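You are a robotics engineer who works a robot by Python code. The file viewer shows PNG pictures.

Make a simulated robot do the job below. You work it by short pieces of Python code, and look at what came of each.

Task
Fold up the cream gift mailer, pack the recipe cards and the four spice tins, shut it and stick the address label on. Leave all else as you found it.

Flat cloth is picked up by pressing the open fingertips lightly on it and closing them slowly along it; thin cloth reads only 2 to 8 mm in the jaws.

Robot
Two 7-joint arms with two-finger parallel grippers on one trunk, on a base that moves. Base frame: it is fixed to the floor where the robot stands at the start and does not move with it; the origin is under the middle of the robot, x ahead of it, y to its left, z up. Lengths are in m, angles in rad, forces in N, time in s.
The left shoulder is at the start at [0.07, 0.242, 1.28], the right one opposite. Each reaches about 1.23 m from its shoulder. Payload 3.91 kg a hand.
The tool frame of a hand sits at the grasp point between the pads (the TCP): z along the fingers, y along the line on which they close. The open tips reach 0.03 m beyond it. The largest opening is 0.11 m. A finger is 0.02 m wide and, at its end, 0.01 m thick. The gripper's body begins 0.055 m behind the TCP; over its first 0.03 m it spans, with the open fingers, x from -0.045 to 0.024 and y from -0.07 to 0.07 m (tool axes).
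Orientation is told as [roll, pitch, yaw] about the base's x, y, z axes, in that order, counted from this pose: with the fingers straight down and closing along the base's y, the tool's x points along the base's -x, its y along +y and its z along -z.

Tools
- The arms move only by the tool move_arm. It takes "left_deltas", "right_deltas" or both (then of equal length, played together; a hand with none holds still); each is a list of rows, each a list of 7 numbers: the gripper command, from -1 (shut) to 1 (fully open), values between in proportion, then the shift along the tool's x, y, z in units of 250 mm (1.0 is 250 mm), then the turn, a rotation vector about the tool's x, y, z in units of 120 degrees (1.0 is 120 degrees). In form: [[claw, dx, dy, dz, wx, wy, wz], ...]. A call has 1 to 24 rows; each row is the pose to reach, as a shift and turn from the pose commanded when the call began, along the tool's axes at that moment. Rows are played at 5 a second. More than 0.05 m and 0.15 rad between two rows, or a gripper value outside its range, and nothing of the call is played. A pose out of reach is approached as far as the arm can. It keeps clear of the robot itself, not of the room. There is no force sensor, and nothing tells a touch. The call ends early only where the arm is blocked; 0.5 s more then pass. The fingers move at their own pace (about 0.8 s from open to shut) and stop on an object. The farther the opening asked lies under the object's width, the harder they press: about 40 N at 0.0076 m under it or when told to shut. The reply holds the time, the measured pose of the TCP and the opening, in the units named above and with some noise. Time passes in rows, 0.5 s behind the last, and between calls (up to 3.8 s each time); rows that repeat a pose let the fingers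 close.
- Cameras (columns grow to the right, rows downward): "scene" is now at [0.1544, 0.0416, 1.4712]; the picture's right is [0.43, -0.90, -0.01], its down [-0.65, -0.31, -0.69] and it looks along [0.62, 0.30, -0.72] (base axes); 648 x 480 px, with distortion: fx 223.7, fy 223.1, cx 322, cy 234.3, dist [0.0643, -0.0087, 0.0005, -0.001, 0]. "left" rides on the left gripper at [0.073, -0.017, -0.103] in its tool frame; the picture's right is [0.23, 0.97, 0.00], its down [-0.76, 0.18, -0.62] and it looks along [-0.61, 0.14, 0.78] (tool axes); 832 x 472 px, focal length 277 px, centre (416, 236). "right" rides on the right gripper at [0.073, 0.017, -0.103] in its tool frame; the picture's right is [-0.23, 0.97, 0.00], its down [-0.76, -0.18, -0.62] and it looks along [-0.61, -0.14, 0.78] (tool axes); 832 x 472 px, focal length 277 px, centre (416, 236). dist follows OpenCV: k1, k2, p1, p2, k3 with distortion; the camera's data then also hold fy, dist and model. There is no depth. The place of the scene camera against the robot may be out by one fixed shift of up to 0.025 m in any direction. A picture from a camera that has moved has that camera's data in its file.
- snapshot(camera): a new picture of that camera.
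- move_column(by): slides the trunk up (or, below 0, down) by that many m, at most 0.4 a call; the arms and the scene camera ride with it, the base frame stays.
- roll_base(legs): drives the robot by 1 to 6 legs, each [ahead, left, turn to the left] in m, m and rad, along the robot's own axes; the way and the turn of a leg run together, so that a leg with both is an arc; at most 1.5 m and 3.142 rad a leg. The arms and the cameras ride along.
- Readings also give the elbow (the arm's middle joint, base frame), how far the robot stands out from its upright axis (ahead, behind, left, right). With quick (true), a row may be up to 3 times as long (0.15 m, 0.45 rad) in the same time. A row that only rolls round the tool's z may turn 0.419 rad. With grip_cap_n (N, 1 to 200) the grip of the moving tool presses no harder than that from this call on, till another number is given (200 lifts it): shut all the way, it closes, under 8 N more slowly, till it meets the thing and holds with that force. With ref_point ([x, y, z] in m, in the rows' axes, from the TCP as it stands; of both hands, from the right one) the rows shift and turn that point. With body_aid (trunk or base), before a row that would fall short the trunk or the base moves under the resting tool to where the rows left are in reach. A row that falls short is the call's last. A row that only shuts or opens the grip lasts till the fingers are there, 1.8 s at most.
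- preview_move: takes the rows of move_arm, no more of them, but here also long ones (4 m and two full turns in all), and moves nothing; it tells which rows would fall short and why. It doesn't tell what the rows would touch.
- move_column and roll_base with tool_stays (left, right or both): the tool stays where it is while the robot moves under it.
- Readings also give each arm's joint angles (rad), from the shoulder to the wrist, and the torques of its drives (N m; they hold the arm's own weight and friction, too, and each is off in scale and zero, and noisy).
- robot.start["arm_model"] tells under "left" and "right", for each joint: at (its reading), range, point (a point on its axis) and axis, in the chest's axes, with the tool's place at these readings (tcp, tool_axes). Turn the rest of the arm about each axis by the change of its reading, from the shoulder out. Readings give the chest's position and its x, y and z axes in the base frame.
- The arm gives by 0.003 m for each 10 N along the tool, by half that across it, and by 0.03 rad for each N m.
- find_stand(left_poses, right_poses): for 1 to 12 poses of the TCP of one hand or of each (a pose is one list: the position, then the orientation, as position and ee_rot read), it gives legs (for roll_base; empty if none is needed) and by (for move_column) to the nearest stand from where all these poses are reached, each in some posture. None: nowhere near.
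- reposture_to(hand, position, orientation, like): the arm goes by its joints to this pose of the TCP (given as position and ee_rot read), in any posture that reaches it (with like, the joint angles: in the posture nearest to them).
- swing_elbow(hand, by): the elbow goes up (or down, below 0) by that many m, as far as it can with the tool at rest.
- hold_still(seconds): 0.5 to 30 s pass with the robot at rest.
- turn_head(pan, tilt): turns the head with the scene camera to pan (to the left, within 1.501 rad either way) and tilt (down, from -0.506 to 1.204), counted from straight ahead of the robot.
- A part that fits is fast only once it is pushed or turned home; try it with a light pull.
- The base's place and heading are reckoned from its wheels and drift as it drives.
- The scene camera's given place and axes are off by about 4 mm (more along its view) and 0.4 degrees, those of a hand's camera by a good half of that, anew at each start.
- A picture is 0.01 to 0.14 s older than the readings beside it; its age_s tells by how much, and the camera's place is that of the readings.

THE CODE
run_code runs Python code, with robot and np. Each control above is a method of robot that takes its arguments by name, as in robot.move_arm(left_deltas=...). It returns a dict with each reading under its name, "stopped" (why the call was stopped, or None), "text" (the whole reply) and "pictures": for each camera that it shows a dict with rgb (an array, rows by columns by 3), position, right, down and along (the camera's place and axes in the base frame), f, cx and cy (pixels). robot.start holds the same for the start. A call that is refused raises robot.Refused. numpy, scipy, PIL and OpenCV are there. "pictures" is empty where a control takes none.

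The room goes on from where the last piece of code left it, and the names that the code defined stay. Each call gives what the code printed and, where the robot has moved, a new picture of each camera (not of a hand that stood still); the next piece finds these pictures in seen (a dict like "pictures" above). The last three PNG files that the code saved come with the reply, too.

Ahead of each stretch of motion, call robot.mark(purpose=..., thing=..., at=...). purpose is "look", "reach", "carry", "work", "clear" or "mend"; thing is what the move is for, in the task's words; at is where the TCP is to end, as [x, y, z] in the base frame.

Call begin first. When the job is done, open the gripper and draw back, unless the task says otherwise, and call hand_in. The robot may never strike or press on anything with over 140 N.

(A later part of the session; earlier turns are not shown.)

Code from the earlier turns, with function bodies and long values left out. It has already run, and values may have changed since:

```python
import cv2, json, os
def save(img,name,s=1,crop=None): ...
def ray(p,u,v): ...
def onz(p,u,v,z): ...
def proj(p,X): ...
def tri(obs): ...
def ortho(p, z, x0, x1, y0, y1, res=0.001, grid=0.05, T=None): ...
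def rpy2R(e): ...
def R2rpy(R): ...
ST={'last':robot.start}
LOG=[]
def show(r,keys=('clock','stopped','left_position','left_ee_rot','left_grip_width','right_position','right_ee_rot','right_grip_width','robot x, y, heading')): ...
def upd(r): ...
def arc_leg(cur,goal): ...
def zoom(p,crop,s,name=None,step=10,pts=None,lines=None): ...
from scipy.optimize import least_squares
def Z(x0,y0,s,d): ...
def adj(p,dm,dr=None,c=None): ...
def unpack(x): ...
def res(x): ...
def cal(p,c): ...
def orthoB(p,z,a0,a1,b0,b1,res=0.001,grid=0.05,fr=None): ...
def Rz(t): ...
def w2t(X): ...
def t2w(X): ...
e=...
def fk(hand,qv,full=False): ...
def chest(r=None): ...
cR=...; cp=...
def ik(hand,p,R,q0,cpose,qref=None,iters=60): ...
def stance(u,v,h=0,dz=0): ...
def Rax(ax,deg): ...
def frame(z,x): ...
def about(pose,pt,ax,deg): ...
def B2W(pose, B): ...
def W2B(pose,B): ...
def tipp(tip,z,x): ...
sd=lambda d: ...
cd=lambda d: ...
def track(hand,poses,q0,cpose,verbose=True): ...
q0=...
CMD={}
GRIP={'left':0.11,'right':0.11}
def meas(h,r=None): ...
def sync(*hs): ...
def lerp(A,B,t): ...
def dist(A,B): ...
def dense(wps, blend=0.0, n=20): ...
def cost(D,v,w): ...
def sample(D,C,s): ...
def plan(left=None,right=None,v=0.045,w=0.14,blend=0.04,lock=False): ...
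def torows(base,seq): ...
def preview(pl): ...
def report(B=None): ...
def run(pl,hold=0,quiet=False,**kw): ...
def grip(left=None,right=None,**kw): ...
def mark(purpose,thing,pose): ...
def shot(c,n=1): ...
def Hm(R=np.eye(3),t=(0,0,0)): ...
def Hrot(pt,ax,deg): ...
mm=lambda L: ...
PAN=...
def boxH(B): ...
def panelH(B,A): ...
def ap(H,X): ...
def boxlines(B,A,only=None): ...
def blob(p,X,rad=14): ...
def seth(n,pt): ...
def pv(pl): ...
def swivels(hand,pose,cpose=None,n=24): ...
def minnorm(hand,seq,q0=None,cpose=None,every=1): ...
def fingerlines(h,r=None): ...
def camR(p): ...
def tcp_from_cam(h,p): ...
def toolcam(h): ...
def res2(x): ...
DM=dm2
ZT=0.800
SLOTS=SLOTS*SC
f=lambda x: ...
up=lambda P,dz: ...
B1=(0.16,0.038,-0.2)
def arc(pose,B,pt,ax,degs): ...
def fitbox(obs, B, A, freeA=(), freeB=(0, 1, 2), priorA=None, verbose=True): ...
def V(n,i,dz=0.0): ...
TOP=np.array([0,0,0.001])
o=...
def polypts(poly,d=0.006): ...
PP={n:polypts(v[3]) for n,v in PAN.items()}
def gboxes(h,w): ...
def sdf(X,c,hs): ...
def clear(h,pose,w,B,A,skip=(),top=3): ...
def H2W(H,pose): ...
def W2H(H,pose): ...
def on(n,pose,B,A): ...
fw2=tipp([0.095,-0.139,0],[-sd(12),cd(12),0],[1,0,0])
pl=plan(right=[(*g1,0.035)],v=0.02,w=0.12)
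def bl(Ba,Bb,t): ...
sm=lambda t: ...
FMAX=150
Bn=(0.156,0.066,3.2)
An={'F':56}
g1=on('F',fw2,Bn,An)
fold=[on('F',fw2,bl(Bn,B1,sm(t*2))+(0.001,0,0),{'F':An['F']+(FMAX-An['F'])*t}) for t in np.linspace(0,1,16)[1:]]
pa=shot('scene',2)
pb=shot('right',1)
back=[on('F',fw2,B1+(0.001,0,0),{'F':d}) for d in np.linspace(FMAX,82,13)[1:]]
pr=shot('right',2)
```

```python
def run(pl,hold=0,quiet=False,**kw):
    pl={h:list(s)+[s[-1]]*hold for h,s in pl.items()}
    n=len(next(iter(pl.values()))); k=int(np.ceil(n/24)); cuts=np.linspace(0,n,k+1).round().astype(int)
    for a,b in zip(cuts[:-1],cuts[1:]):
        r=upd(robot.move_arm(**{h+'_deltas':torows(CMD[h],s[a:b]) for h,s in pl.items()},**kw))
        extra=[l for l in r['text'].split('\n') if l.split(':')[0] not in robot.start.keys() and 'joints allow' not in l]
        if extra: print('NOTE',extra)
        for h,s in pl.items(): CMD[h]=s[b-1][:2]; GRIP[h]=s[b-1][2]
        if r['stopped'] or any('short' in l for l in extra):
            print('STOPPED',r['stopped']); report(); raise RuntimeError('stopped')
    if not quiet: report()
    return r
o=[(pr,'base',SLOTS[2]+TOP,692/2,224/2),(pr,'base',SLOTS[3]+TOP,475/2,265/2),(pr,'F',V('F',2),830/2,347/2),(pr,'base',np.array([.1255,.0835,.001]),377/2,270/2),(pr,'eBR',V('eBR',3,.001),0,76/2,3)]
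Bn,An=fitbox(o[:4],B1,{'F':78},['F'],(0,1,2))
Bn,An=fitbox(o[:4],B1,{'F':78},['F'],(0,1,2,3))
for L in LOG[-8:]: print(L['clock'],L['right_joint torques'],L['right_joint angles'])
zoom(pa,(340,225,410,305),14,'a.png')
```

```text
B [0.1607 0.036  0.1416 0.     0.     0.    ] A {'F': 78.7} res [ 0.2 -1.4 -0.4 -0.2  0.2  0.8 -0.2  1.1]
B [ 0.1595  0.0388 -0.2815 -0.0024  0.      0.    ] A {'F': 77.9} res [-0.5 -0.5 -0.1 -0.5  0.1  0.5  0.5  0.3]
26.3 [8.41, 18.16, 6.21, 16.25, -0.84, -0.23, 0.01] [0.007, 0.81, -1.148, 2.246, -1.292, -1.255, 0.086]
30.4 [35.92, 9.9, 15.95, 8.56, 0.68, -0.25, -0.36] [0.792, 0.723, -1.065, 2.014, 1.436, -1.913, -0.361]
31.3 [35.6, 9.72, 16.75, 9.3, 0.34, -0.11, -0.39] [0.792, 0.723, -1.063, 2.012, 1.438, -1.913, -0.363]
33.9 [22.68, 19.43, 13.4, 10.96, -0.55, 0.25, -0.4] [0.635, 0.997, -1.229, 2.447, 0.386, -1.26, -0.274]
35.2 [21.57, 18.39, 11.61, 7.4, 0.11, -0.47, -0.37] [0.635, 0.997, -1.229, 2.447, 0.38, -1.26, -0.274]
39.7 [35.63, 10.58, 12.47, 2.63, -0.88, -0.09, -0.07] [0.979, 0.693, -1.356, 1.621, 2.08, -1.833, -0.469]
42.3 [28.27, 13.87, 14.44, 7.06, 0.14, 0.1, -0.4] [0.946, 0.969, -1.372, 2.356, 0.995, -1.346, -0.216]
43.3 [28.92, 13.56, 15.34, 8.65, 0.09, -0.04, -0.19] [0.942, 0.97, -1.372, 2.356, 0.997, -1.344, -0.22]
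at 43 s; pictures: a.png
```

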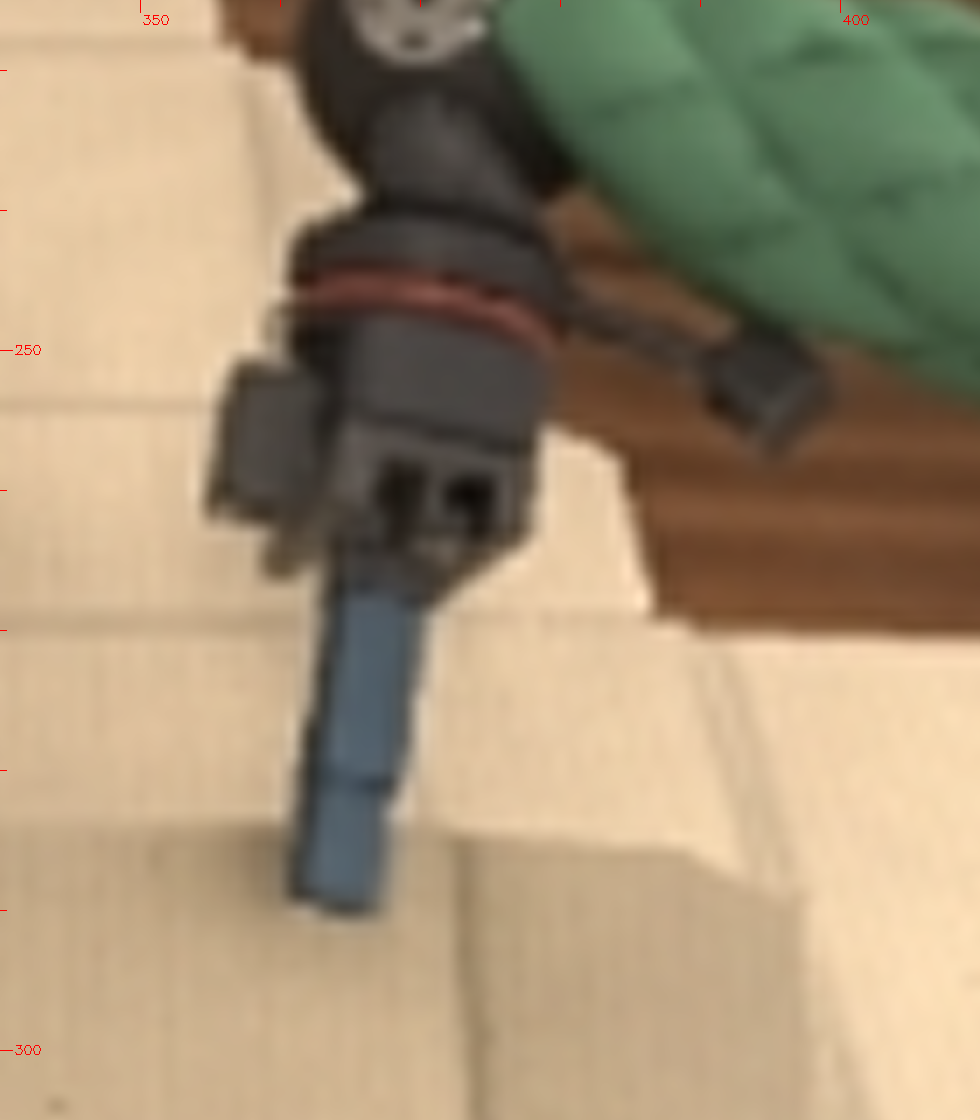

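```python
BX=(0.160,0.0375,-0.1); AX={'F':78}
EH=0.1247
def earpinch(side,wall,d,s=0.052,h=0.045,cam='up'):
    # flat-blank pose of a pinch on an ear; d = angle of the hand above the ear's own outward line
    sa=-1 if side=='L' else 1; sb=1 if wall=='B' else -1
    es=np.array([sa,0,0.]); eh=np.array([0,sb,0.])
    tip=es*(EH+s)+eh*(0.0812+h); z=-(es*cd(d)+eh*sd(d)); x=-es*sd(d)+eh*cd(d)
    return tipp(tip,z,x if cam=='up' else -x)
for d in(35,45):
    bl_=earpinch('L','B',d)
    print('d',d)
    for A in({'B':0},{'B':120},{'B':135},{'B':145},{'B':70},{'B':70,'eBL':90},{'B':70,'eBL':130},{'B':70,'eBL':140}):
        A={**AX,**A}; print(A,clear('left',on('eBL',bl_,BX,A),0.003,BX,A,skip=('eBL',)))
    print('open',clear('left',on('eBL',bl_,BX,AX),0.04,BX,AX,skip=('eBL',)))
    swivels('left',on('eBL',bl_,BX,AX),n=30)
```

```text
d 35
{'F': 78, 'B': 0} [(11, 'table', 'tip-'), (25, 'dL', 'cam'), (34, 'oL', 'tip+')]
{'F': 78, 'B': 120} [(25, 'dL', 'cam'), (26, 'oL', 'tip+'), (31, 'iL', 'block')]
{'F': 78, 'B': 135} [(10, 'iL', 'block'), (17, 'oL', 'tip+'), (22, 'sL', 'fin+')]
{'F': 78, 'B': 145} [(-3, 'iL', 'body'), (11, 'oL', 'tip+'), (13, 'sL', 'fin+')]
{'F': 78, 'B': 70} [(25, 'dL', 'cam'), (35, 'oL', 'tip-'), (39, 'table', 'tip-')]
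{'F': 78, 'B': 70, 'eBL': 90} [(45, 'B', 'tip+'), (53, 'base', 'tip-'), (53, 'oL', 'tip-')]
{'F': 78, 'B': 70, 'eBL': 130} [(27, 'B', 'tip+'), (39, 'lid', 'fin+'), (46, 'base', 'tip+')]
{'F': 78, 'B': 70, 'eBL': 140} [(20, 'B', 'tip+'), (20, 'lid', 'body'), (43, 'base', 'tip+')]
open [(11, 'table', 'tip-'), (25, 'dL', 'cam'), (39, 'oL', 'tip+')]
[ 1.45  0.36 -2.57  1.04 -2.69 -1.67  2.21] [-0.3  -0.01  1.19]
[ 1.4   0.42 -2.41  1.04 -2.82 -1.64  2.29] [-0.33 -0.02  1.17]
[ 1.03  0.57 -1.56  1.04  2.84 -1.64  2.67] [-0.39 -0.11  1.04]
[ 0.86  0.54 -1.21  1.04  2.59 -1.71  2.81] [-0.38 -0.14  0.98]
[ 1.33  0.48 -2.24  1.04  0.19  1.62 -0.77] [-0.35 -0.04  1.14]
[ 1.33  0.48 -2.22  1.04  0.18  1.62 -0.77] [-0.35 -0.04  1.14]
[ 1.24  0.53 -2.02  1.04  0.02  1.61 -0.67] [-0.37 -0.06  1.11]
[ 1.22  0.53 -1.98  1.04 -0.01  1.61 -0.65] [-0.38 -0.07  1.1 ]
[ 1.14  0.56 -1.79  1.04 -0.15  1.62 -0.57] [-0.39 -0.08  1.07]
[ 1.1   0.56 -1.71  1.04 -0.2   1.62 -0.53] [-0.39 -0.09  1.06]
[ 1.06  0.57 -1.63  1.04 -0.26  1.63 -0.5 ] [-0.39 -0.1   1.05]
[ 0.99  0.57 -1.47  1.04 -0.37  1.65 -0.43] [-0.39 -0.12  1.02]
[ 0.96  0.56 -1.42  1.04 -0.4   1.66 -0.41] [-0.39 -0.12  1.01]
[ 0.9   0.55 -1.29  1.04 -0.5   1.69 -0.36] [-0.38 -0.13  0.99]
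[ 0.89  0.55 -1.28  1.04 -0.5   1.69 -0.36] [-0.38 -0.13  0.99]
[ 0.85  0.54 -1.19  1.04 -0.56  1.71 -0.32] [-0.38 -0.14  0.97]
[ 0.85  0.54 -1.19  1.04 -0.56  1.71 -0.32] [-0.38 -0.14  0.97]
[ 0.75  0.49 -0.95  1.04 -0.73  1.78 -0.23] [-0.36 -0.16  0.94]
[ 0.75  0.49 -0.95  1.04 -0.73  1.78 -0.23] [-0.36 -0.16  0.94]
[ 0.65  0.4  -0.68  1.04 -0.93  1.88 -0.14] [-0.32 -0.18  0.9 ]
[ 0.64  0.39 -0.65  1.04 -0.96  1.89 -0.13] [-0.32 -0.19  0.89]
d 45
{'F': 78, 'B': 0} [(-2, 'dL', 'cam'), (10, 'table', 'tip-'), (35, 'oL', 'tip+')]
{'F': 78, 'B': 120} [(-2, 'dL', 'cam'), (26, 'oL', 'tip+'), (36, 'sL', 'tip+')]
{'F': 78, 'B': 135} [(-2, 'dL', 'cam'), (18, 'oL', 'tip+'), (21, 'iL', 'body')]
{'F': 78, 'B': 145} [(-2, 'dL', 'cam'), (3, 'iL', 'body'), (11, 'oL', 'tip+')]
{'F': 78, 'B': 70} [(-2, 'dL', 'cam'), (36, 'oL', 'tip-'), (40, 'table', 'tip-')]
{'F': 78, 'B': 70, 'eBL': 90} [(44, 'B', 'tip+'), (53, 'lid', 'tip+'), (54, 'dL', 'tip+')]
{'F': 78, 'B': 70, 'eBL': 130} [(26, 'B', 'tip+'), (31, 'lid', 'body'), (48, 'base', 'tip+')]
{'F': 78, 'B': 70, 'eBL': 140} [(12, 'lid', 'body'), (19, 'B', 'tip+'), (45, 'base', 'tip+')]
open [(-2, 'dL', 'cam'), (10, 'table', 'tip-'), (40, 'oL', 'tip+')]
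[ 1.42  0.3  -2.57  0.93 -2.79 -1.82  2.22] [-0.27 -0.    1.17]
[ 1.39  0.33 -2.47  0.93 -2.86 -1.81  2.27] [-0.29 -0.01  1.16]
[ 1.06  0.49 -1.6   0.93  2.79 -1.82  2.64] [-0.35 -0.08  1.04]
[ 1.04  0.49 -1.55  0.93  2.76 -1.83  2.66] [-0.35 -0.09  1.03]
[ 0.91  0.47 -1.25  0.93  2.55 -1.89  2.78] [-0.34 -0.11  0.98]
[ 1.33  0.39 -2.27  0.93  0.12  1.79 -0.78] [-0.31 -0.02  1.14]
[ 1.32  0.4  -2.24  0.93  0.1   1.79 -0.77] [-0.32 -0.03  1.13]
[ 1.25  0.44 -2.05  0.93 -0.04  1.79 -0.68] [-0.33 -0.04  1.11]
[ 1.15  0.48 -1.82  0.93 -0.2   1.8  -0.59] [-0.35 -0.06  1.07]
[ 1.12  0.48 -1.73  0.93 -0.26  1.81 -0.55] [-0.35 -0.07  1.06]
[ 1.09  0.49 -1.67  0.93 -0.31  1.82 -0.52] [-0.35 -0.08  1.05]
[ 1.02  0.49 -1.5   0.93 -0.42  1.84 -0.46] [-0.35 -0.09  1.02]
[ 1.01  0.49 -1.48  0.93 -0.44  1.84 -0.45] [-0.35 -0.09  1.02]
[ 0.94  0.48 -1.32  0.93 -0.54  1.87 -0.39] [-0.35 -0.11  1.  ]
[ 0.93  0.47 -1.3   0.93 -0.56  1.88 -0.38] [-0.35 -0.11  0.99]
[ 0.91  0.47 -1.25  0.93 -0.59  1.89 -0.36] [-0.34 -0.11  0.98]
[ 0.9   0.46 -1.22  0.93 -0.61  1.9  -0.35] [-0.34 -0.12  0.98]
[ 0.81  0.43 -1.    0.93 -0.76  1.96 -0.27] [-0.33 -0.13  0.95]
[ 0.81  0.42 -0.99  0.93 -0.77  1.96 -0.27] [-0.32 -0.13  0.95]
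at 43 s; pictures: none, as the robot has not moved
```

```python
BLp=earpinch('L','B',38); BRp=earpinch('R','B',38)
back_=lambda P,d:(P[0]-P[1][:,2]*d,P[1])
seq=[on('eBL',BLp,BX,{**AX,'B':b}) for b in list(range(0,151,10))+list(range(140,69,-10))]+[on('eBL',BLp,BX,{**AX,'B':70,'eBL':e}) for e in range(10,141,10)]
_=minnorm('left',seq,q0=[1.15,0.54,-1.8,1.0,-0.15,1.67,-0.58],every=4)
Rw=back_(on('eBR',BRp,BX,{**AX,'B':68}),0.075)
pl=plan(right=[(*back_(CMD['right'],0.05),0.04),Rw],blend=0.04)
print([clear('right',x[:2],x[2],BX,AX,top=1) for x in pl['right']])
print(min(clear('right',Rw,0.04,BX,{**AX,'B':b},top=1) for b in range(0,151,10)),pv(pl))
mark('reach','right back ear of the mailer',Rw)
run(pl)
Lg=on('eBL',BLp,BX,AX); Lw=(back_(Lg,0.10)[0]+[0,0,0.07],Lg[1]); print(w2t(Lw[0]))
qT,e,_=ik('left',*Lw,[1.15,0.54,-1.8,1.0,-0.15,1.67,-0.58],chest(),qref=[1.15,0.54,-1.8,1.0,-0.15,1.67,-0.58]); print(qT,e)
q0=np.array(ST['last']['left_joint angles']); cp,cR=chest()
for t in np.linspace(0,1,9):
    p_,R_,pts,_=fk('left',q0*(1-t)+qT*t,True); print(np.round(w2t(cp+cR@p_),2),np.round(w2t(cp+cR@pts[3]),2))
```

```text
0 [ 1.15  0.53 -1.81  1.01 -0.16  1.67 -0.58] 0.000 [-0.37 -0.08  1.07]
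4 [ 1.25  0.71 -1.78  1.36 -0.47  1.25 -0.95] 0.000 [-0.45 -0.1   1.14]
8 [ 1.28  0.89 -1.76  1.73 -0.82  0.75 -1.2 ] 0.000 [-0.53 -0.16  1.17]
12 [ 1.27  1.01 -1.87  1.98 -1.31  0.17 -1.35] 0.000 [-0.57 -0.21  1.18]
16 [ 1.5   0.93 -2.28  2.02 -1.3  -0.31 -1.59] 0.000 [-0.55 -0.17  1.23]
20 [ 1.26  0.97 -1.78  1.87 -1.04  0.48 -1.3 ] 0.000 [-0.55 -0.2   1.17]
24 [ 1.34  0.89 -1.83  1.75 -0.82  0.7  -0.94] 0.000 [-0.53 -0.16  1.19]
28 [ 1.56  0.88 -2.09  2.09 -2.26  0.51  0.97] 0.000 [-0.52 -0.14  1.26]
32 [ 1.42  0.67 -1.9   2.15 -2.5   1.32  1.7 ] 0.000 [-0.44 -0.08  1.2 ]
36 [ 1.35  0.39 -1.82  1.9  -2.26  1.88  2.15] 0.000 [-0.3  -0.02  1.16]
37 [ 1.32  0.33 -1.79  1.81 -2.2   1.99  2.25] 0.000 [-0.27 -0.01  1.15]
[[(15, 'F', 'tip+')], [(16, 'F', 'tip+')], [(15, 'F', 'tip+')], [(16, 'F', 'tip+')], [(22, 'F', 'tip+')], [(31, 'eFR', 'tip+')], [(39, 'eFR', 'fin+')], [(48, 'eFR', 'fin+')], [(60, 'eFR', 'fin+')], [(73, 'eFR', 'fin+')], [(76, 'oR', 'tip+')], [(74, 'oR', 'tip+')], [(72, 'oR', 'tip+')], [(71, 'oR', 'tip+')], [(69, 'oR', 'tip+')], [(68, 'iR', 'tip+')], [(67, 'iR', 'tip+')], [(68, 'iR', 'tip+')], [(68, 'table', 'tip+')], [(68, 'table', 'tip+')], [(68, 'table', 'tip+')], [(67, 'table', 'tip+')], [(67, 'table', 'tip+')]]
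[(45, 'eBR', 'tip-')] right hand would fall short: row 16, 17, 18, 19, 20, 21, 22, 23 (row 16: joint 7 at its end (1 is at the shoulder); short by 0.01 m and 0.105 rad; another posture of the arm reaches the last pose; with body_aid the robot looks for a place from which the rows a
NOTE ['right hand out of reach, approached as far as the arm can: row 16 (row 16: joint 7 at its end (1 is at the shoulder); short by 0.009 m and 0.105 rad)']
STOPPED None
left tcp(table) [-0.3452 -0.0007  1.0215] err mm [2.1 0.8 0.8] deg [ 0.1  0.1 -0. ] grip 0.1099 q [ 2.23 -0.27  2.44  2.17  1.27  0.73  1.66] tau [40.78, -0.14, -16.88, -2.34, 0.55, 0.39, -0.28] elbow [-0.01 -0.08  1.58]
right tcp(table) [0.3708 0.0853 0.916 ] err mm [-48.9 -74.   13.3] deg [-28.8  -5.6 -47. ] grip 0.0402 q [ 0.76  1.16 -1.08  1.99  1.87 -0.79 -2.99] tau [27.29, 22.13, 18.37, 7.45, 0.42, 0.24, -0.4] elbow [ 0.84 -0.33  1.12]
clock 48.0 chest z 1.2792
Traceback (most recent call last):
  File "code34", line 11, in <module>
    run(pl)
    ~~~^^^^
  File "code32", line 11, in run
    print('STOPPED',r['stopped']); report(); raise RuntimeError('stopped')
                                             ^^^^^^^^^^^^^^^^^^^^^^^^^^^^^
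RuntimeError: stopped
at 48 s; pictures: scene, right
```

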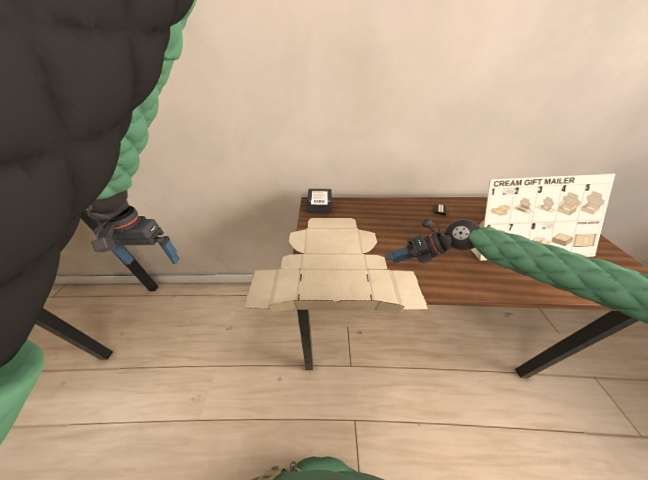

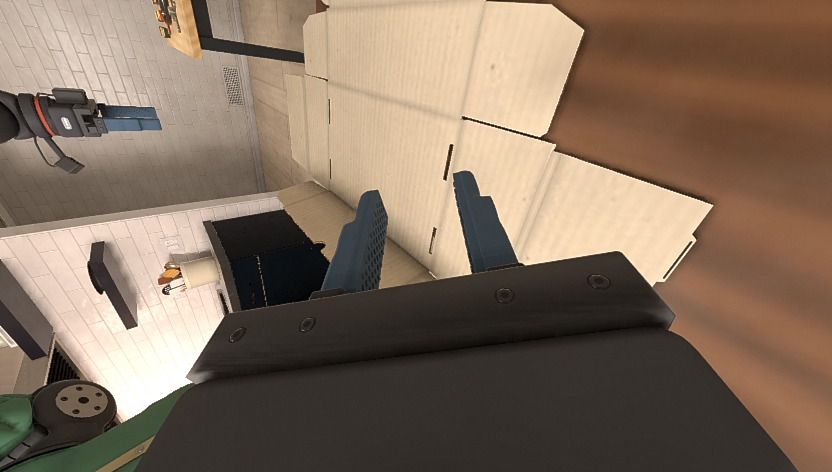

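```python
sync('right')
def go(pl,**kw):
    t=pv(pl)
    if not t.startswith('every row'): print(t); raise RuntimeError('preview')
    return run(pl,**kw)
def jpath(h,pose,like,B,A,n=11):
    qT,e,_=ik(h,*pose,like,chest(),qref=like); print('target',qT,round(e,4))
    q0=np.array(ST['last'][h+'_joint angles']); cp,cR=chest()
    for t in np.linspace(0,1,n):
        p_,R_,pts,_=fk(h,q0*(1-t)+qT*t,True); ps=(cp+cR@p_,cR@R_); print(np.round(w2t(ps[0]),2),'elbow',np.round(w2t(cp+cR@pts[3]),2),clear(h,ps,GRIP[h],B,A,top=1))
    return qT
qR=jpath('right',Rw,[0.9,0.95,-1.3,1.7,-0.9,0.9,-0.6],BX,AX)
seq=[Rw]+[on('eBR',BRp,BX,{**AX,'B':68,'eBR':e}) for e in range(0,141,10)]
_=minnorm('right',seq,q0=qR,every=3)
Lg=on('eBL',BLp,BX,AX); Lw=(back_(Lg,0.10)[0]+[0,0,0.07],Lg[1]); print(w2t(Lw[0]))
qL=jpath('left',Lw,[1.15,0.54,-1.8,1.0,-0.15,1.67,-0.58],BX,AX)
```

```text
target [ 0.9744  0.9941 -1.2308  1.5562 -0.9005  1.2653 -1.0947] 0.0
[0.37 0.08 0.92] elbow [ 0.84 -0.33  1.11] [(78, 'iR', 'tip+')]
[0.39 0.14 0.92] elbow [ 0.83 -0.32  1.11] [(82, 'table', 'tip+')]
[0.41 0.2  0.94] elbow [ 0.83 -0.31  1.11] [(105, 'table', 'tip+')]
[0.42 0.24 0.97] elbow [ 0.83 -0.3   1.11] [(132, 'table', 'block')]
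[0.42 0.26 1.  ] elbow [ 0.82 -0.29  1.11] [(150, 'table', 'block')]
[0.4  0.26 1.03] elbow [ 0.82 -0.28  1.11] [(152, 'table', 'wrist')]
[0.39 0.24 1.04] elbow [ 0.81 -0.27  1.1 ] [(150, 'table', 'wrist')]
[0.37 0.22 1.02] elbow [ 0.81 -0.26  1.1 ] [(152, 'table', 'wrist')]
[0.37 0.2  0.99] elbow [ 0.8  -0.25  1.11] [(146, 'table', 'block')]
[0.39 0.17 0.95] elbow [ 0.8  -0.25  1.11] [(118, 'table', 'block')]
[0.42 0.16 0.9 ] elbow [ 0.79 -0.24  1.11] [(67, 'table', 'tip+')]
0 [ 0.97  0.99 -1.23  1.56 -0.9   1.27 -1.09] 0.000 [ 0.79 -0.24  1.11]
3 [ 0.96  1.05 -1.33  1.81 -1.17  0.85 -0.65] 0.000 [ 0.81 -0.26  1.11]
6 [ 1.04  1.1  -1.45  2.07 -1.96  0.73  0.42] 0.000 [ 0.82 -0.27  1.14]
9 [ 1.    0.96 -1.41  2.19 -2.47  1.21  1.17] 0.000 [ 0.78 -0.22  1.1 ]
12 [ 1.    0.73 -1.42  2.12 -2.58  1.76  1.59] 0.000 [ 0.69 -0.15  1.05]
15 [ 1.31  0.51 -1.77  1.9  -2.24  1.97  2.15] 0.000 [ 0.59 -0.04  1.14]
[-0.1188  0.2442  0.871 ]
target [ 1.2178  0.5435 -1.7862  0.857  -0.1331  1.8588 -0.5204] 0.0
[-0.34 -0.01  1.03] elbow [-0.01 -0.08  1.58] [(244, 'iL', 'tip-')]
[-0.55 -0.05  1.14] elbow [-0.06 -0.05  1.55] [(462, 'iL', 'tip-')]
[-0.69 -0.14  1.31] elbow [-0.11 -0.03  1.52] [(686, 'iL', 'fin-')]
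[-0.72 -0.22  1.52] elbow [-0.15 -0.01  1.48] [(881, 'iL', 'body')]
[-0.64 -0.25  1.73] elbow [-0.18 -0.    1.44] [(976, 'eFL', 'wrist')]
[-0.47 -0.19  1.87] elbow [-0.22  0.01  1.4 ] [(981, 'eFL', 'wrist')]
[-0.26 -0.06  1.89] elbow [-0.24  0.01  1.35] [(919, 'eFL', 'wrist')]
[-0.07  0.12  1.77] elbow [-0.27  0.01  1.29] [(791, 'dL', 'wrist')]
[0.03 0.26 1.51] elbow [-0.3  -0.    1.23] [(543, 'dL', 'wrist')]
[0.02 0.31 1.18] elbow [-0.34 -0.03  1.16] [(279, 'dL', 'body')]
[-0.12  0.24  0.87] elbow [-0.38 -0.07  1.11] [(69, 'eBL', 'tip-')]
at 48 s; pictures: none, as the robot has not moved
```

```python
def repost(h,pose,like):
    r=upd(robot.reposture_to(hand=h,position=[float(x) for x in pose[0]],orientation=[float(x) for x in R2rpy(pose[1])],like=[float(x) for x in like]))
    print([l for l in r['text'].split('\n') if l.split(':')[0] not in robot.start.keys()],r['stopped'])
    d=dist(meas(h),pose); CMD[h]=pose if (d[0]<0.006 and d[1]<0.03) else meas(h); report(); return r
mark('mend','right back ear of the mailer',Rw)
repost('right',Rw,qR)
mark('reach','left back ear of the mailer',Lw)
try: repost('left',Lw,qL)
except robot.Refused as e: print('refused',e)
```

```text
[] None
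left tcp(table) [-0.3452 -0.0008  1.0216] err mm [2.  0.7 0.9] deg [ 0.1  0.1 -0. ] grip 0.1099 q [ 2.23 -0.27  2.44  2.18  1.27  0.73  1.66] tau [40.93, 1.08, -16.34, -2.17, 0.59, 0.29, -0.33] elbow [-0.01 -0.08  1.58]
right tcp(table) [0.4195 0.1589 0.9021] err mm [-0.1 -0.5 -0.6] deg [-0.1  0.3 -0.2] grip 0.0402 q [ 0.95  1.01 -1.2   1.59 -0.91  1.26 -1.08] tau [38.94, 17.66, 18.71, 5.37, 0.91, 0.03, -0.23] elbow [ 0.79 -0.24  1.11]
clock 53.1 chest z 1.28
[] None
left tcp(table) [-0.1168  0.2443  0.8718] err mm [2.  0.1 0.8] deg [-0.1  0.1 -0. ] grip 0.1099 q [ 1.2   0.58 -1.71  0.93 -0.19  1.82 -0.48] tau [51.8, 8.29, 19.2, 4.49, 1.66, 0.61, -0.31] elbow [-0.4  -0.08  1.1 ]
right tcp(table) [0.4194 0.1586 0.9022] err mm [-0.3 -0.7 -0.5] deg [-0.1  0.3 -0.2] grip 0.0402 q [ 0.95  1.02 -1.2   1.6  -0.91  1.26 -1.08] tau [38.61, 17.49, 18.22, 5.66, 0.94, -0.2, -0.39] elbow [ 0.8  -0.24  1.11]
clock 65.4 chest z 1.2803
at 65 s; pictures: scene, right, left
```

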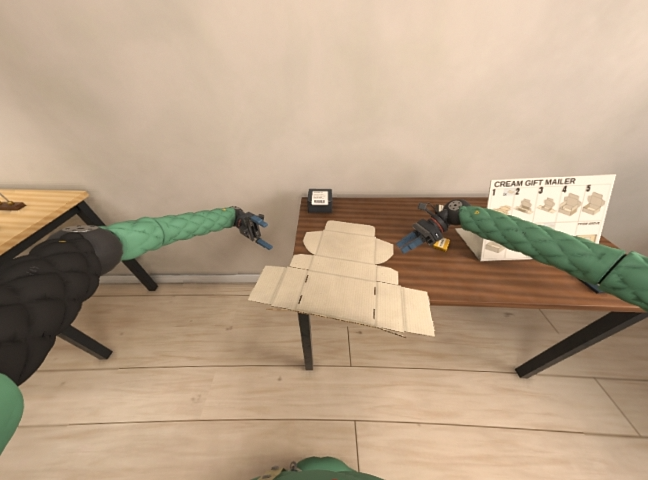

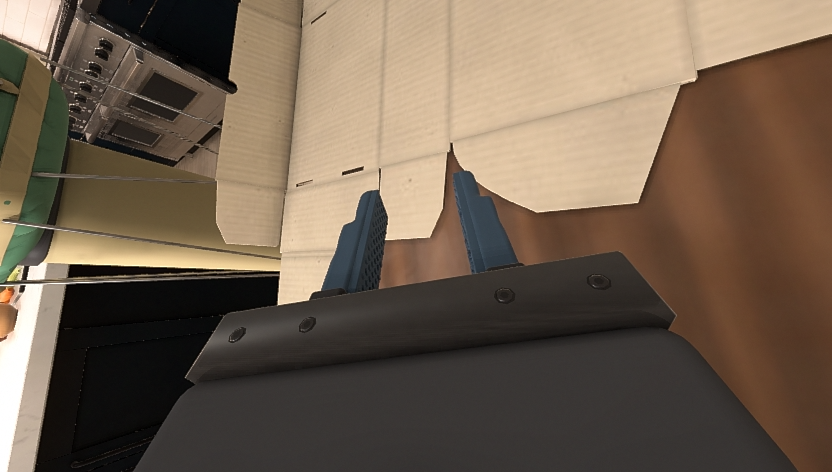

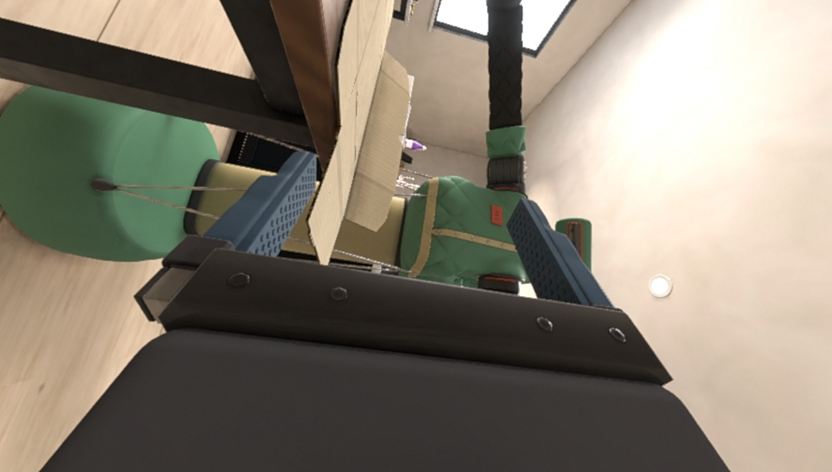

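```python
pr=shot('right',2); plf=shot('left',2); psc=shot('scene',4)
zoom(pr,(200,0,720,310),3,'a.png')
zoom(plf,(280,0,440,290),4,'b.png')
zoom(psc,(230,170,470,350),5,'c.png')
```

```text
at 65 s; pictures: a.png, b.png, c.png
```

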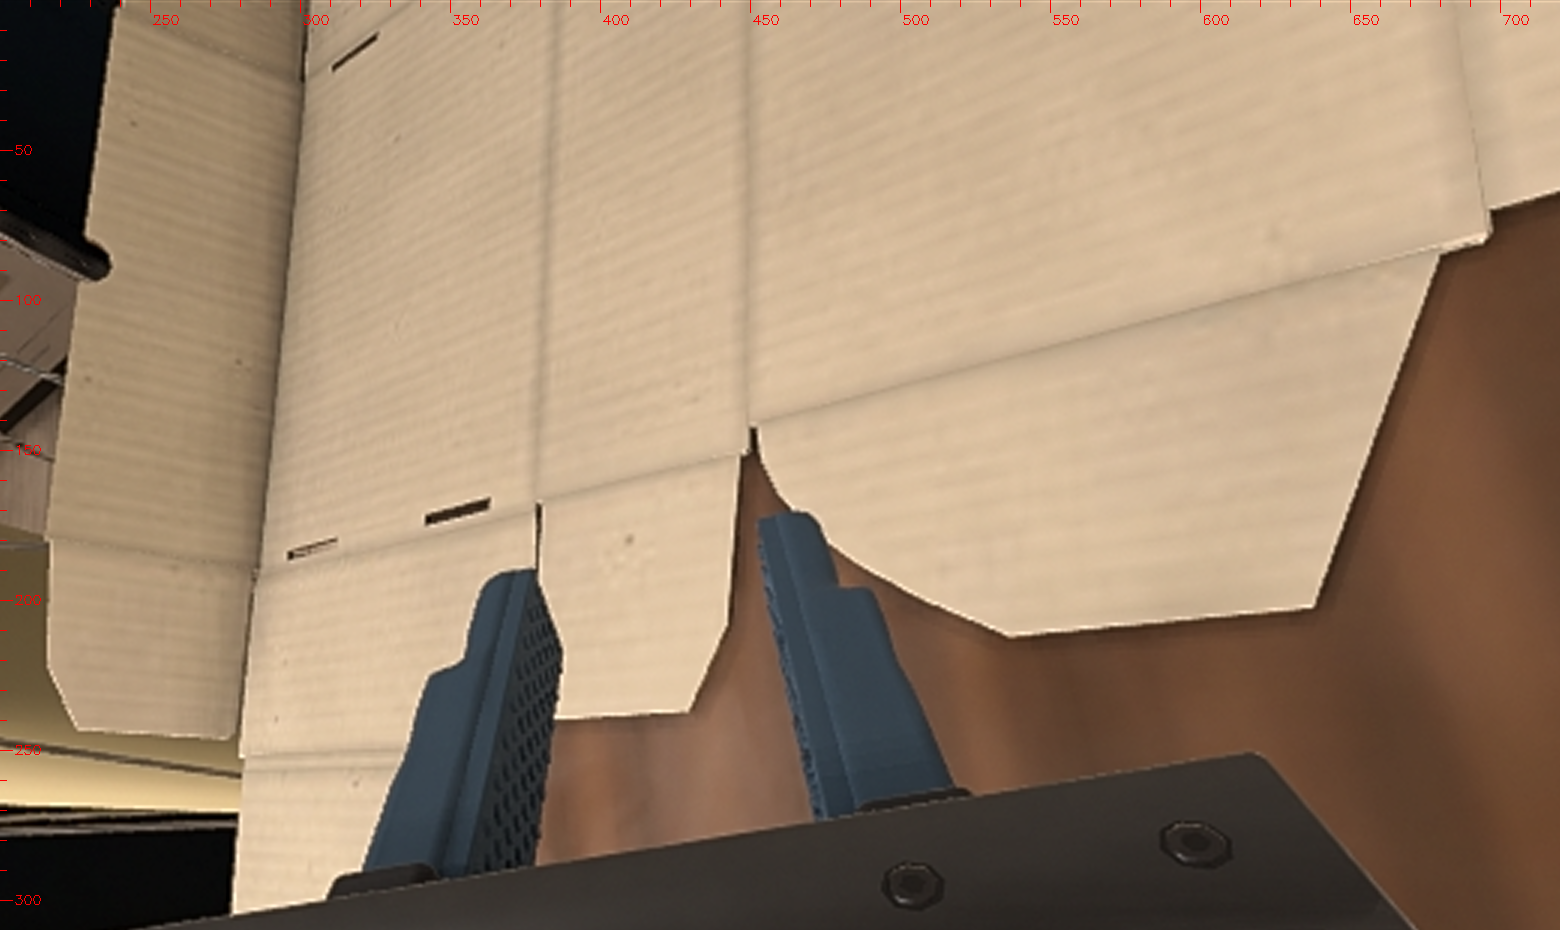

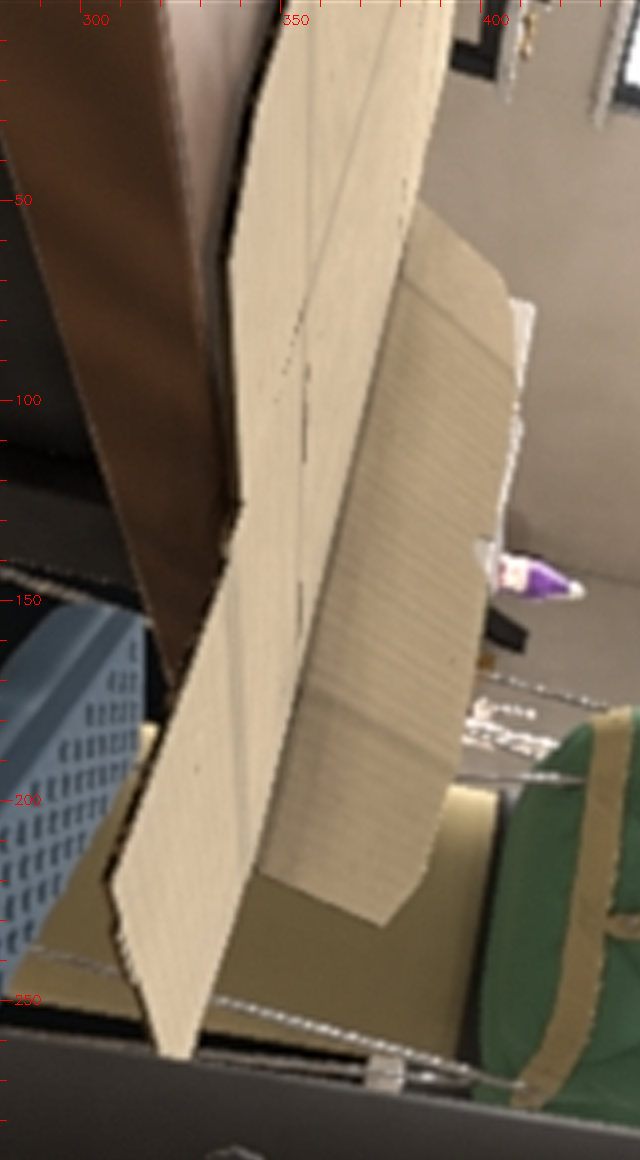

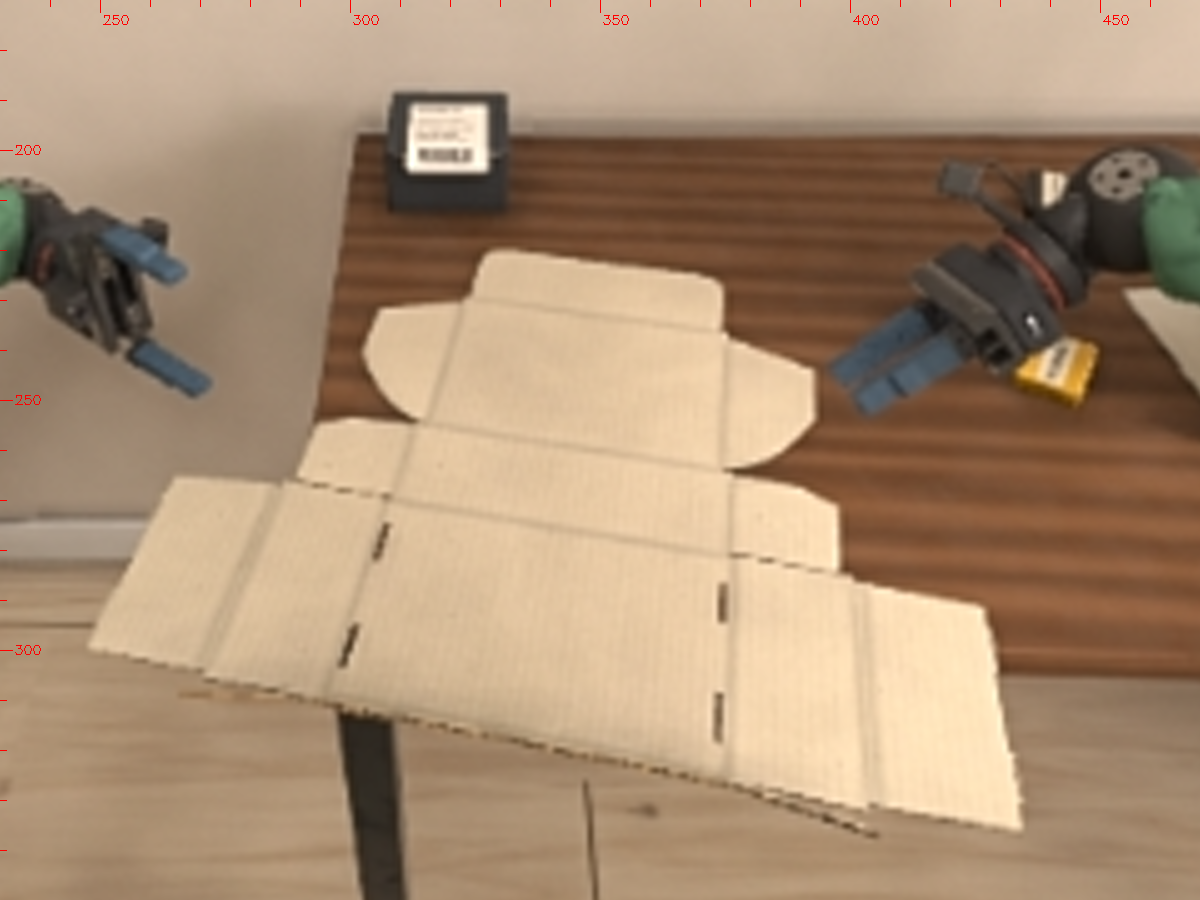

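```python
zr=lambda X,Y:(200+X/3,Y/3); zl=lambda X,Y:(280+X/4,Y/4); zs=lambda X,Y:(230+X/5,170+Y/5)
o=[(pr,'base',SLOTS[2]+TOP,*zr(312,549)),(pr,'base',SLOTS[3]+TOP,*zr(458,511)),(pr,'base',SLOTS[0]+TOP,*zr(355,52)),
 (pr,'dR',V('dR',5,.001),*zr(1009,636)),(pr,'dR',V('dR',6,.001),*zr(1314,607)),(pr,'eBR',V('eBR',3,.001),*zr(689,711)),
 (pr,'F',V('F',2),*zr(45,540)),(pr,'eFR',V('eFR',3),*zr(77,729)),(pr,'F',V('F',4),*zr(110,266),2),
 (plf,'iL',V('iL',2,.001),*zl(113,880)),(plf,'eFL',V('eFL',3),*zl(384,925)),(plf,'eFR',V('eFR',3),*zl(503,272))]
BX,AX=fitbox(o,(0.18,0.015,-10),{'F':65},['F','eFR','eFL','oL'],(0,1,2,3))
zoom(psc,(230,170,470,350),5,'c.png',lines=boxlines(BX,AX))
zoom(plf,(280,0,440,290),4,'b.png',lines=boxlines(BX,AX))
SOBS=[(psc,ap(panelH(BX,AX)[n],X),zs(*uv)) for n,X,uv in(('base',SLOTS[0],(348,645)),('base',SLOTS[1],(381,540)),('base',SLOTS[2],(718,717)),('base',SLOTS[3],(723,602)),('iR',V('iR',1),(1023,829)),('iR',V('iR',2),(986,607)),('iL',V('iL',1),(89,647)),('iL',V('iL',2),(174,477)),('dR',V('dR',6),(815,371)),('dL',V('dL',6),(380,308)))]
print([np.round(proj(p,X)-uv,1) for p,X,uv in SOBS])
```

```text
B [  0.1715   0.0101 -11.465   -0.0004   0.       0.    ] A {'F': 58.1, 'eFR': -4.8, 'eFL': -2.3, 'oL': -0.7} res [-0.3 -0.3 -0.3  0.2  0.1  0.2  0.1 -0.1 -0.1 -0.2 -0.3 -0.7 -0.2 -0.5 -0.5 -0.4  0.4  0.7  0.1 -0.4 -0.6 -1.6 -1.  -0.7]
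[array([1.3, 2.3]), array([1.2, 2.3]), array([1.3, 2.1]), array([1. , 1.9]), array([1.2, 2.5]), array([0.7, 2.4]), array([0.3, 1.7]), array([1.1, 1.1]), array([0.5, 1.5]), array([0.7, 1.9])]
at 65 s; pictures: c.png, b.png
```

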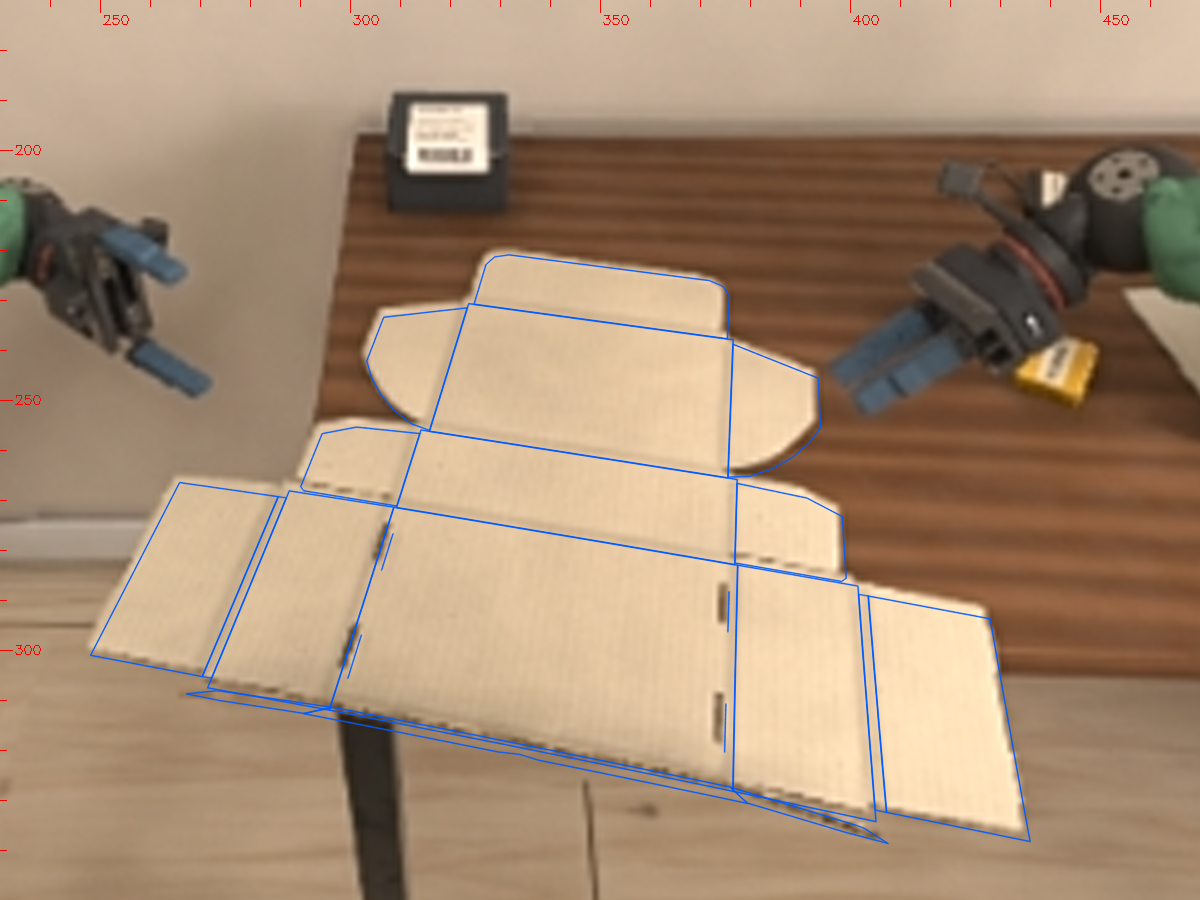

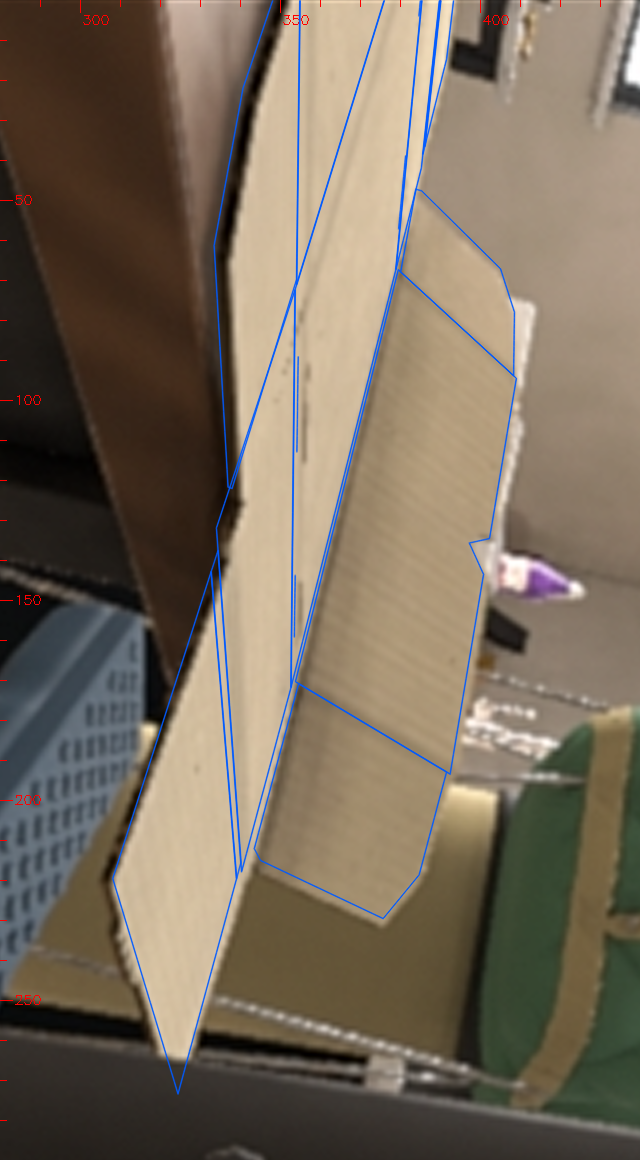

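```python
def fsc(x):
    return np.r_[np.concatenate([proj(adj(p,x),X)-uv for p,X,uv in SOBS]),x[:3]/0.004*0.3,x[3:]/0.003*0.3]
s_=least_squares(fsc,np.zeros(6),x_scale=0.001); print(s_.x,np.round(s_.fun,1)); DM['scene']=DM['scene']+s_.x
BX=BX[:3]; B1=(0.156,0.0375,0.0)
fw3=tipp([0.085,-0.139,0],[-sd(12),cd(12),0],[-1,0,0])
g1=on('F',fw3,BX,AX); a1=back_(g1,0.05)
mid=(t2w([0.34,0.0,0.96]),lerp(CMD['right'],a1,0.6)[1])
plA=plan(right=[(*mid,0.04),a1,(*g1,0.03)],blend=0.05)
print([clear('right',x[:2],x[2],BX,AX,top=1)[0] for x in plA['right']])
FMAX=148
fold=[on('F',fw3,bl(BX,B1,sm(t*1.5))+(0.001,0,0),{'F':AX['F']+(FMAX-AX['F'])*t}) for t in np.linspace(0,1,16)[1:]]
back=[on('F',fw3,B1+(0.001,0,0),{'F':d}) for d in np.linspace(FMAX,79,13)[1:]]
print(clear('right',fold[-1],0.003,B1,{'F':FMAX},skip=('F',),top=4))
print(pv({'right':plA['right'][::2]+[(*x,0) for x in [g1]+fold[::2]+back[::3]]}))
_=minnorm('right',plA['right']+fold+back,every=4)
```

```text
[ 0.004   0.0048  0.0001 -0.0024 -0.0008  0.0015] [ 0.4  0.3  0.3  0.5  0.3 -0.1  0.  -0.1  0.   0.  -0.3  0.3 -0.6 -0.2  0.3 -0.6 -0.2 -0.3 -0.1  0.3  0.3  0.4  0.  -0.2 -0.1  0.2]
[(74, 'table', 'tip+'), (85, 'eBR', 'tip+'), (97, 'eBR', 'tip+'), (111, 'eBR', 'tip+'), (116, 'oR', 'tip-'), (108, 'eFR', 'tip-'), (69, 'F', 'tip-'), (31, 'F', 'tip-'), (15, 'F', 'tip-'), (16, 'F', 'tip-'), (14, 'F', 'fin+')]
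[(20, 'base', 'tip+'), (22, 'oR', 'body'), (22, 'table', 'tip+'), (24, 'eFR', 'fin+')]
right hand would fall short: row 5, 6, 7, 8 (row 5: joint 4 at its end (1 is at the shoulder); short by 0.067 m and 0.157 rad; another posture of the arm reaches the last pose; with body_aid the robot looks for a place from which the rows are in reach)
0 [ 0.96  1.04 -1.21  1.66 -0.99  1.19 -1.04] 0.000 [ 0.8  -0.25  1.12]
4 [ 1.04  1.2  -1.33  2.24 -1.79  0.97 -0.4 ] 0.000 [ 0.84 -0.31  1.17]
8 [ 0.71  0.93 -1.28  2.51 -2.68  1.5   0.02] 0.047 [ 0.77 -0.27  1.02]
12 [ 1.22  0.92 -1.83  2.49 -2.53  1.32  0.3 ] 0.000 [ 0.76 -0.18  1.15]
16 [ 1.34  0.92 -1.78  2.25 -1.84  1.16 -0.13] 0.000 [ 0.76 -0.16  1.19]
20 [ 1.33  0.81 -1.75  1.95 -1.32  1.33 -0.46] 0.000 [ 0.72 -0.12  1.18]
24 [ 1.27  0.7  -1.74  1.67 -0.97  1.57 -0.58] 0.000 [ 0.67 -0.09  1.14]
28 [ 1.3   0.75 -1.75  1.81 -1.12  1.45 -0.54] 0.000 [ 0.7  -0.11  1.16]
32 [ 1.36  0.85 -1.77  2.07 -1.5   1.23 -0.38] 0.000 [ 0.74 -0.14  1.19]
36 [ 1.36  0.92 -1.82  2.3  -2.03  1.13 -0.11] 0.000 [ 0.76 -0.16  1.2 ]
37 [ 1.34  0.93 -1.83  2.35 -2.18  1.14 -0.05] 0.000 [ 0.77 -0.17  1.19]
at 65 s; pictures: scene
```

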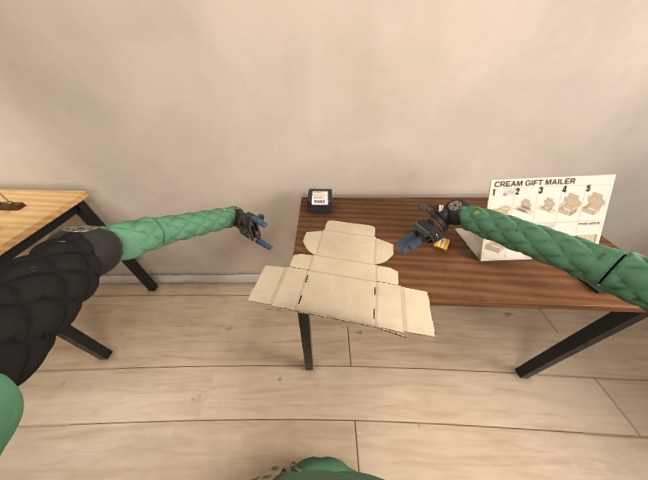

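```python
fw3=tipp([-0.035,-0.139,0],[0,1,0],[-1,0,0])
g1=on('F',fw3,BX,AX); a1=back_(g1,0.035)
mid=(t2w([0.2,-0.02,0.95]),lerp(CMD['right'],a1,0.7)[1])
plA=plan(right=[(*mid,0.05),a1,(*g1,0.03)],blend=0.04)
print([clear('right',x[:2],x[2],BX,AX,top=1)[0] for x in plA['right']])
fold=[on('F',fw3,bl(BX,B1,sm(t*1.5))+(0.001,0,0),{'F':AX['F']+(FMAX-AX['F'])*t}) for t in np.linspace(0,1,16)[1:]]
back=[on('F',fw3,B1+(0.001,0,0),{'F':d}) for d in np.linspace(FMAX,79,13)[1:]]
print(clear('right',fold[-1],0.003,B1,{'F':FMAX},skip=('F',),top=4))
print(pv({'right':plA['right'][::2]+[(*x,0) for x in [g1]+fold[::2]+back[::3]]}))
_=minnorm('right',plA['right']+fold+back,every=4)
```

```text
[(70, 'dR', 'tip+'), (77, 'dR', 'tip+'), (84, 'B', 'tip+'), (92, 'B', 'tip+'), (100, 'base', 'tip-'), (103, 'base', 'tip-'), (90, 'F', 'fin-'), (61, 'F', 'tip-'), (27, 'F', 'tip-'), (6, 'F', 'tip-'), (19, 'F', 'tip+'), (14, 'F', 'fin+')]
[(21, 'base', 'tip+'), (23, 'table', 'tip+'), (25, 'B', 'body'), (58, 'eBL', 'cam')]
every row is in reach
0 [ 0.96  1.02 -1.22  1.65 -0.99  1.2  -1.02] 0.000 [ 0.8  -0.24  1.11]
4 [ 1.1   1.02 -1.4   2.15 -1.8   1.05 -0.28] 0.000 [ 0.79 -0.22  1.14]
8 [ 1.13  0.68 -1.58  2.41 -2.45  1.63  0.32] 0.000 [ 0.67 -0.11  1.09]
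12 [ 1.08  0.52 -1.68  2.34 -2.54  1.81  0.4 ] 0.000 [ 0.59 -0.08  1.05]
16 [ 1.1   0.58 -1.52  2.19 -2.05  1.63  0.11] 0.000 [ 0.62 -0.09  1.07]
20 [ 1.1   0.55 -1.45  1.93 -1.61  1.67 -0.19] 0.000 [ 0.6  -0.08  1.07]
24 [ 1.06  0.47 -1.42  1.65 -1.28  1.82 -0.33] 0.000 [ 0.56 -0.07  1.04]
28 [ 1.06  0.47 -1.43  1.64 -1.28  1.82 -0.34] 0.000 [ 0.56 -0.07  1.04]
32 [ 1.1   0.54 -1.46  1.91 -1.59  1.67 -0.2 ] 0.000 [ 0.6  -0.08  1.07]
36 [ 1.13  0.58 -1.53  2.15 -1.98  1.6  -0.01] 0.000 [ 0.62 -0.08  1.08]
38 [ 1.13  0.59 -1.59  2.25 -2.22  1.61  0.09] 0.000 [ 0.62 -0.08  1.08]
at 65 s; pictures: scene
```

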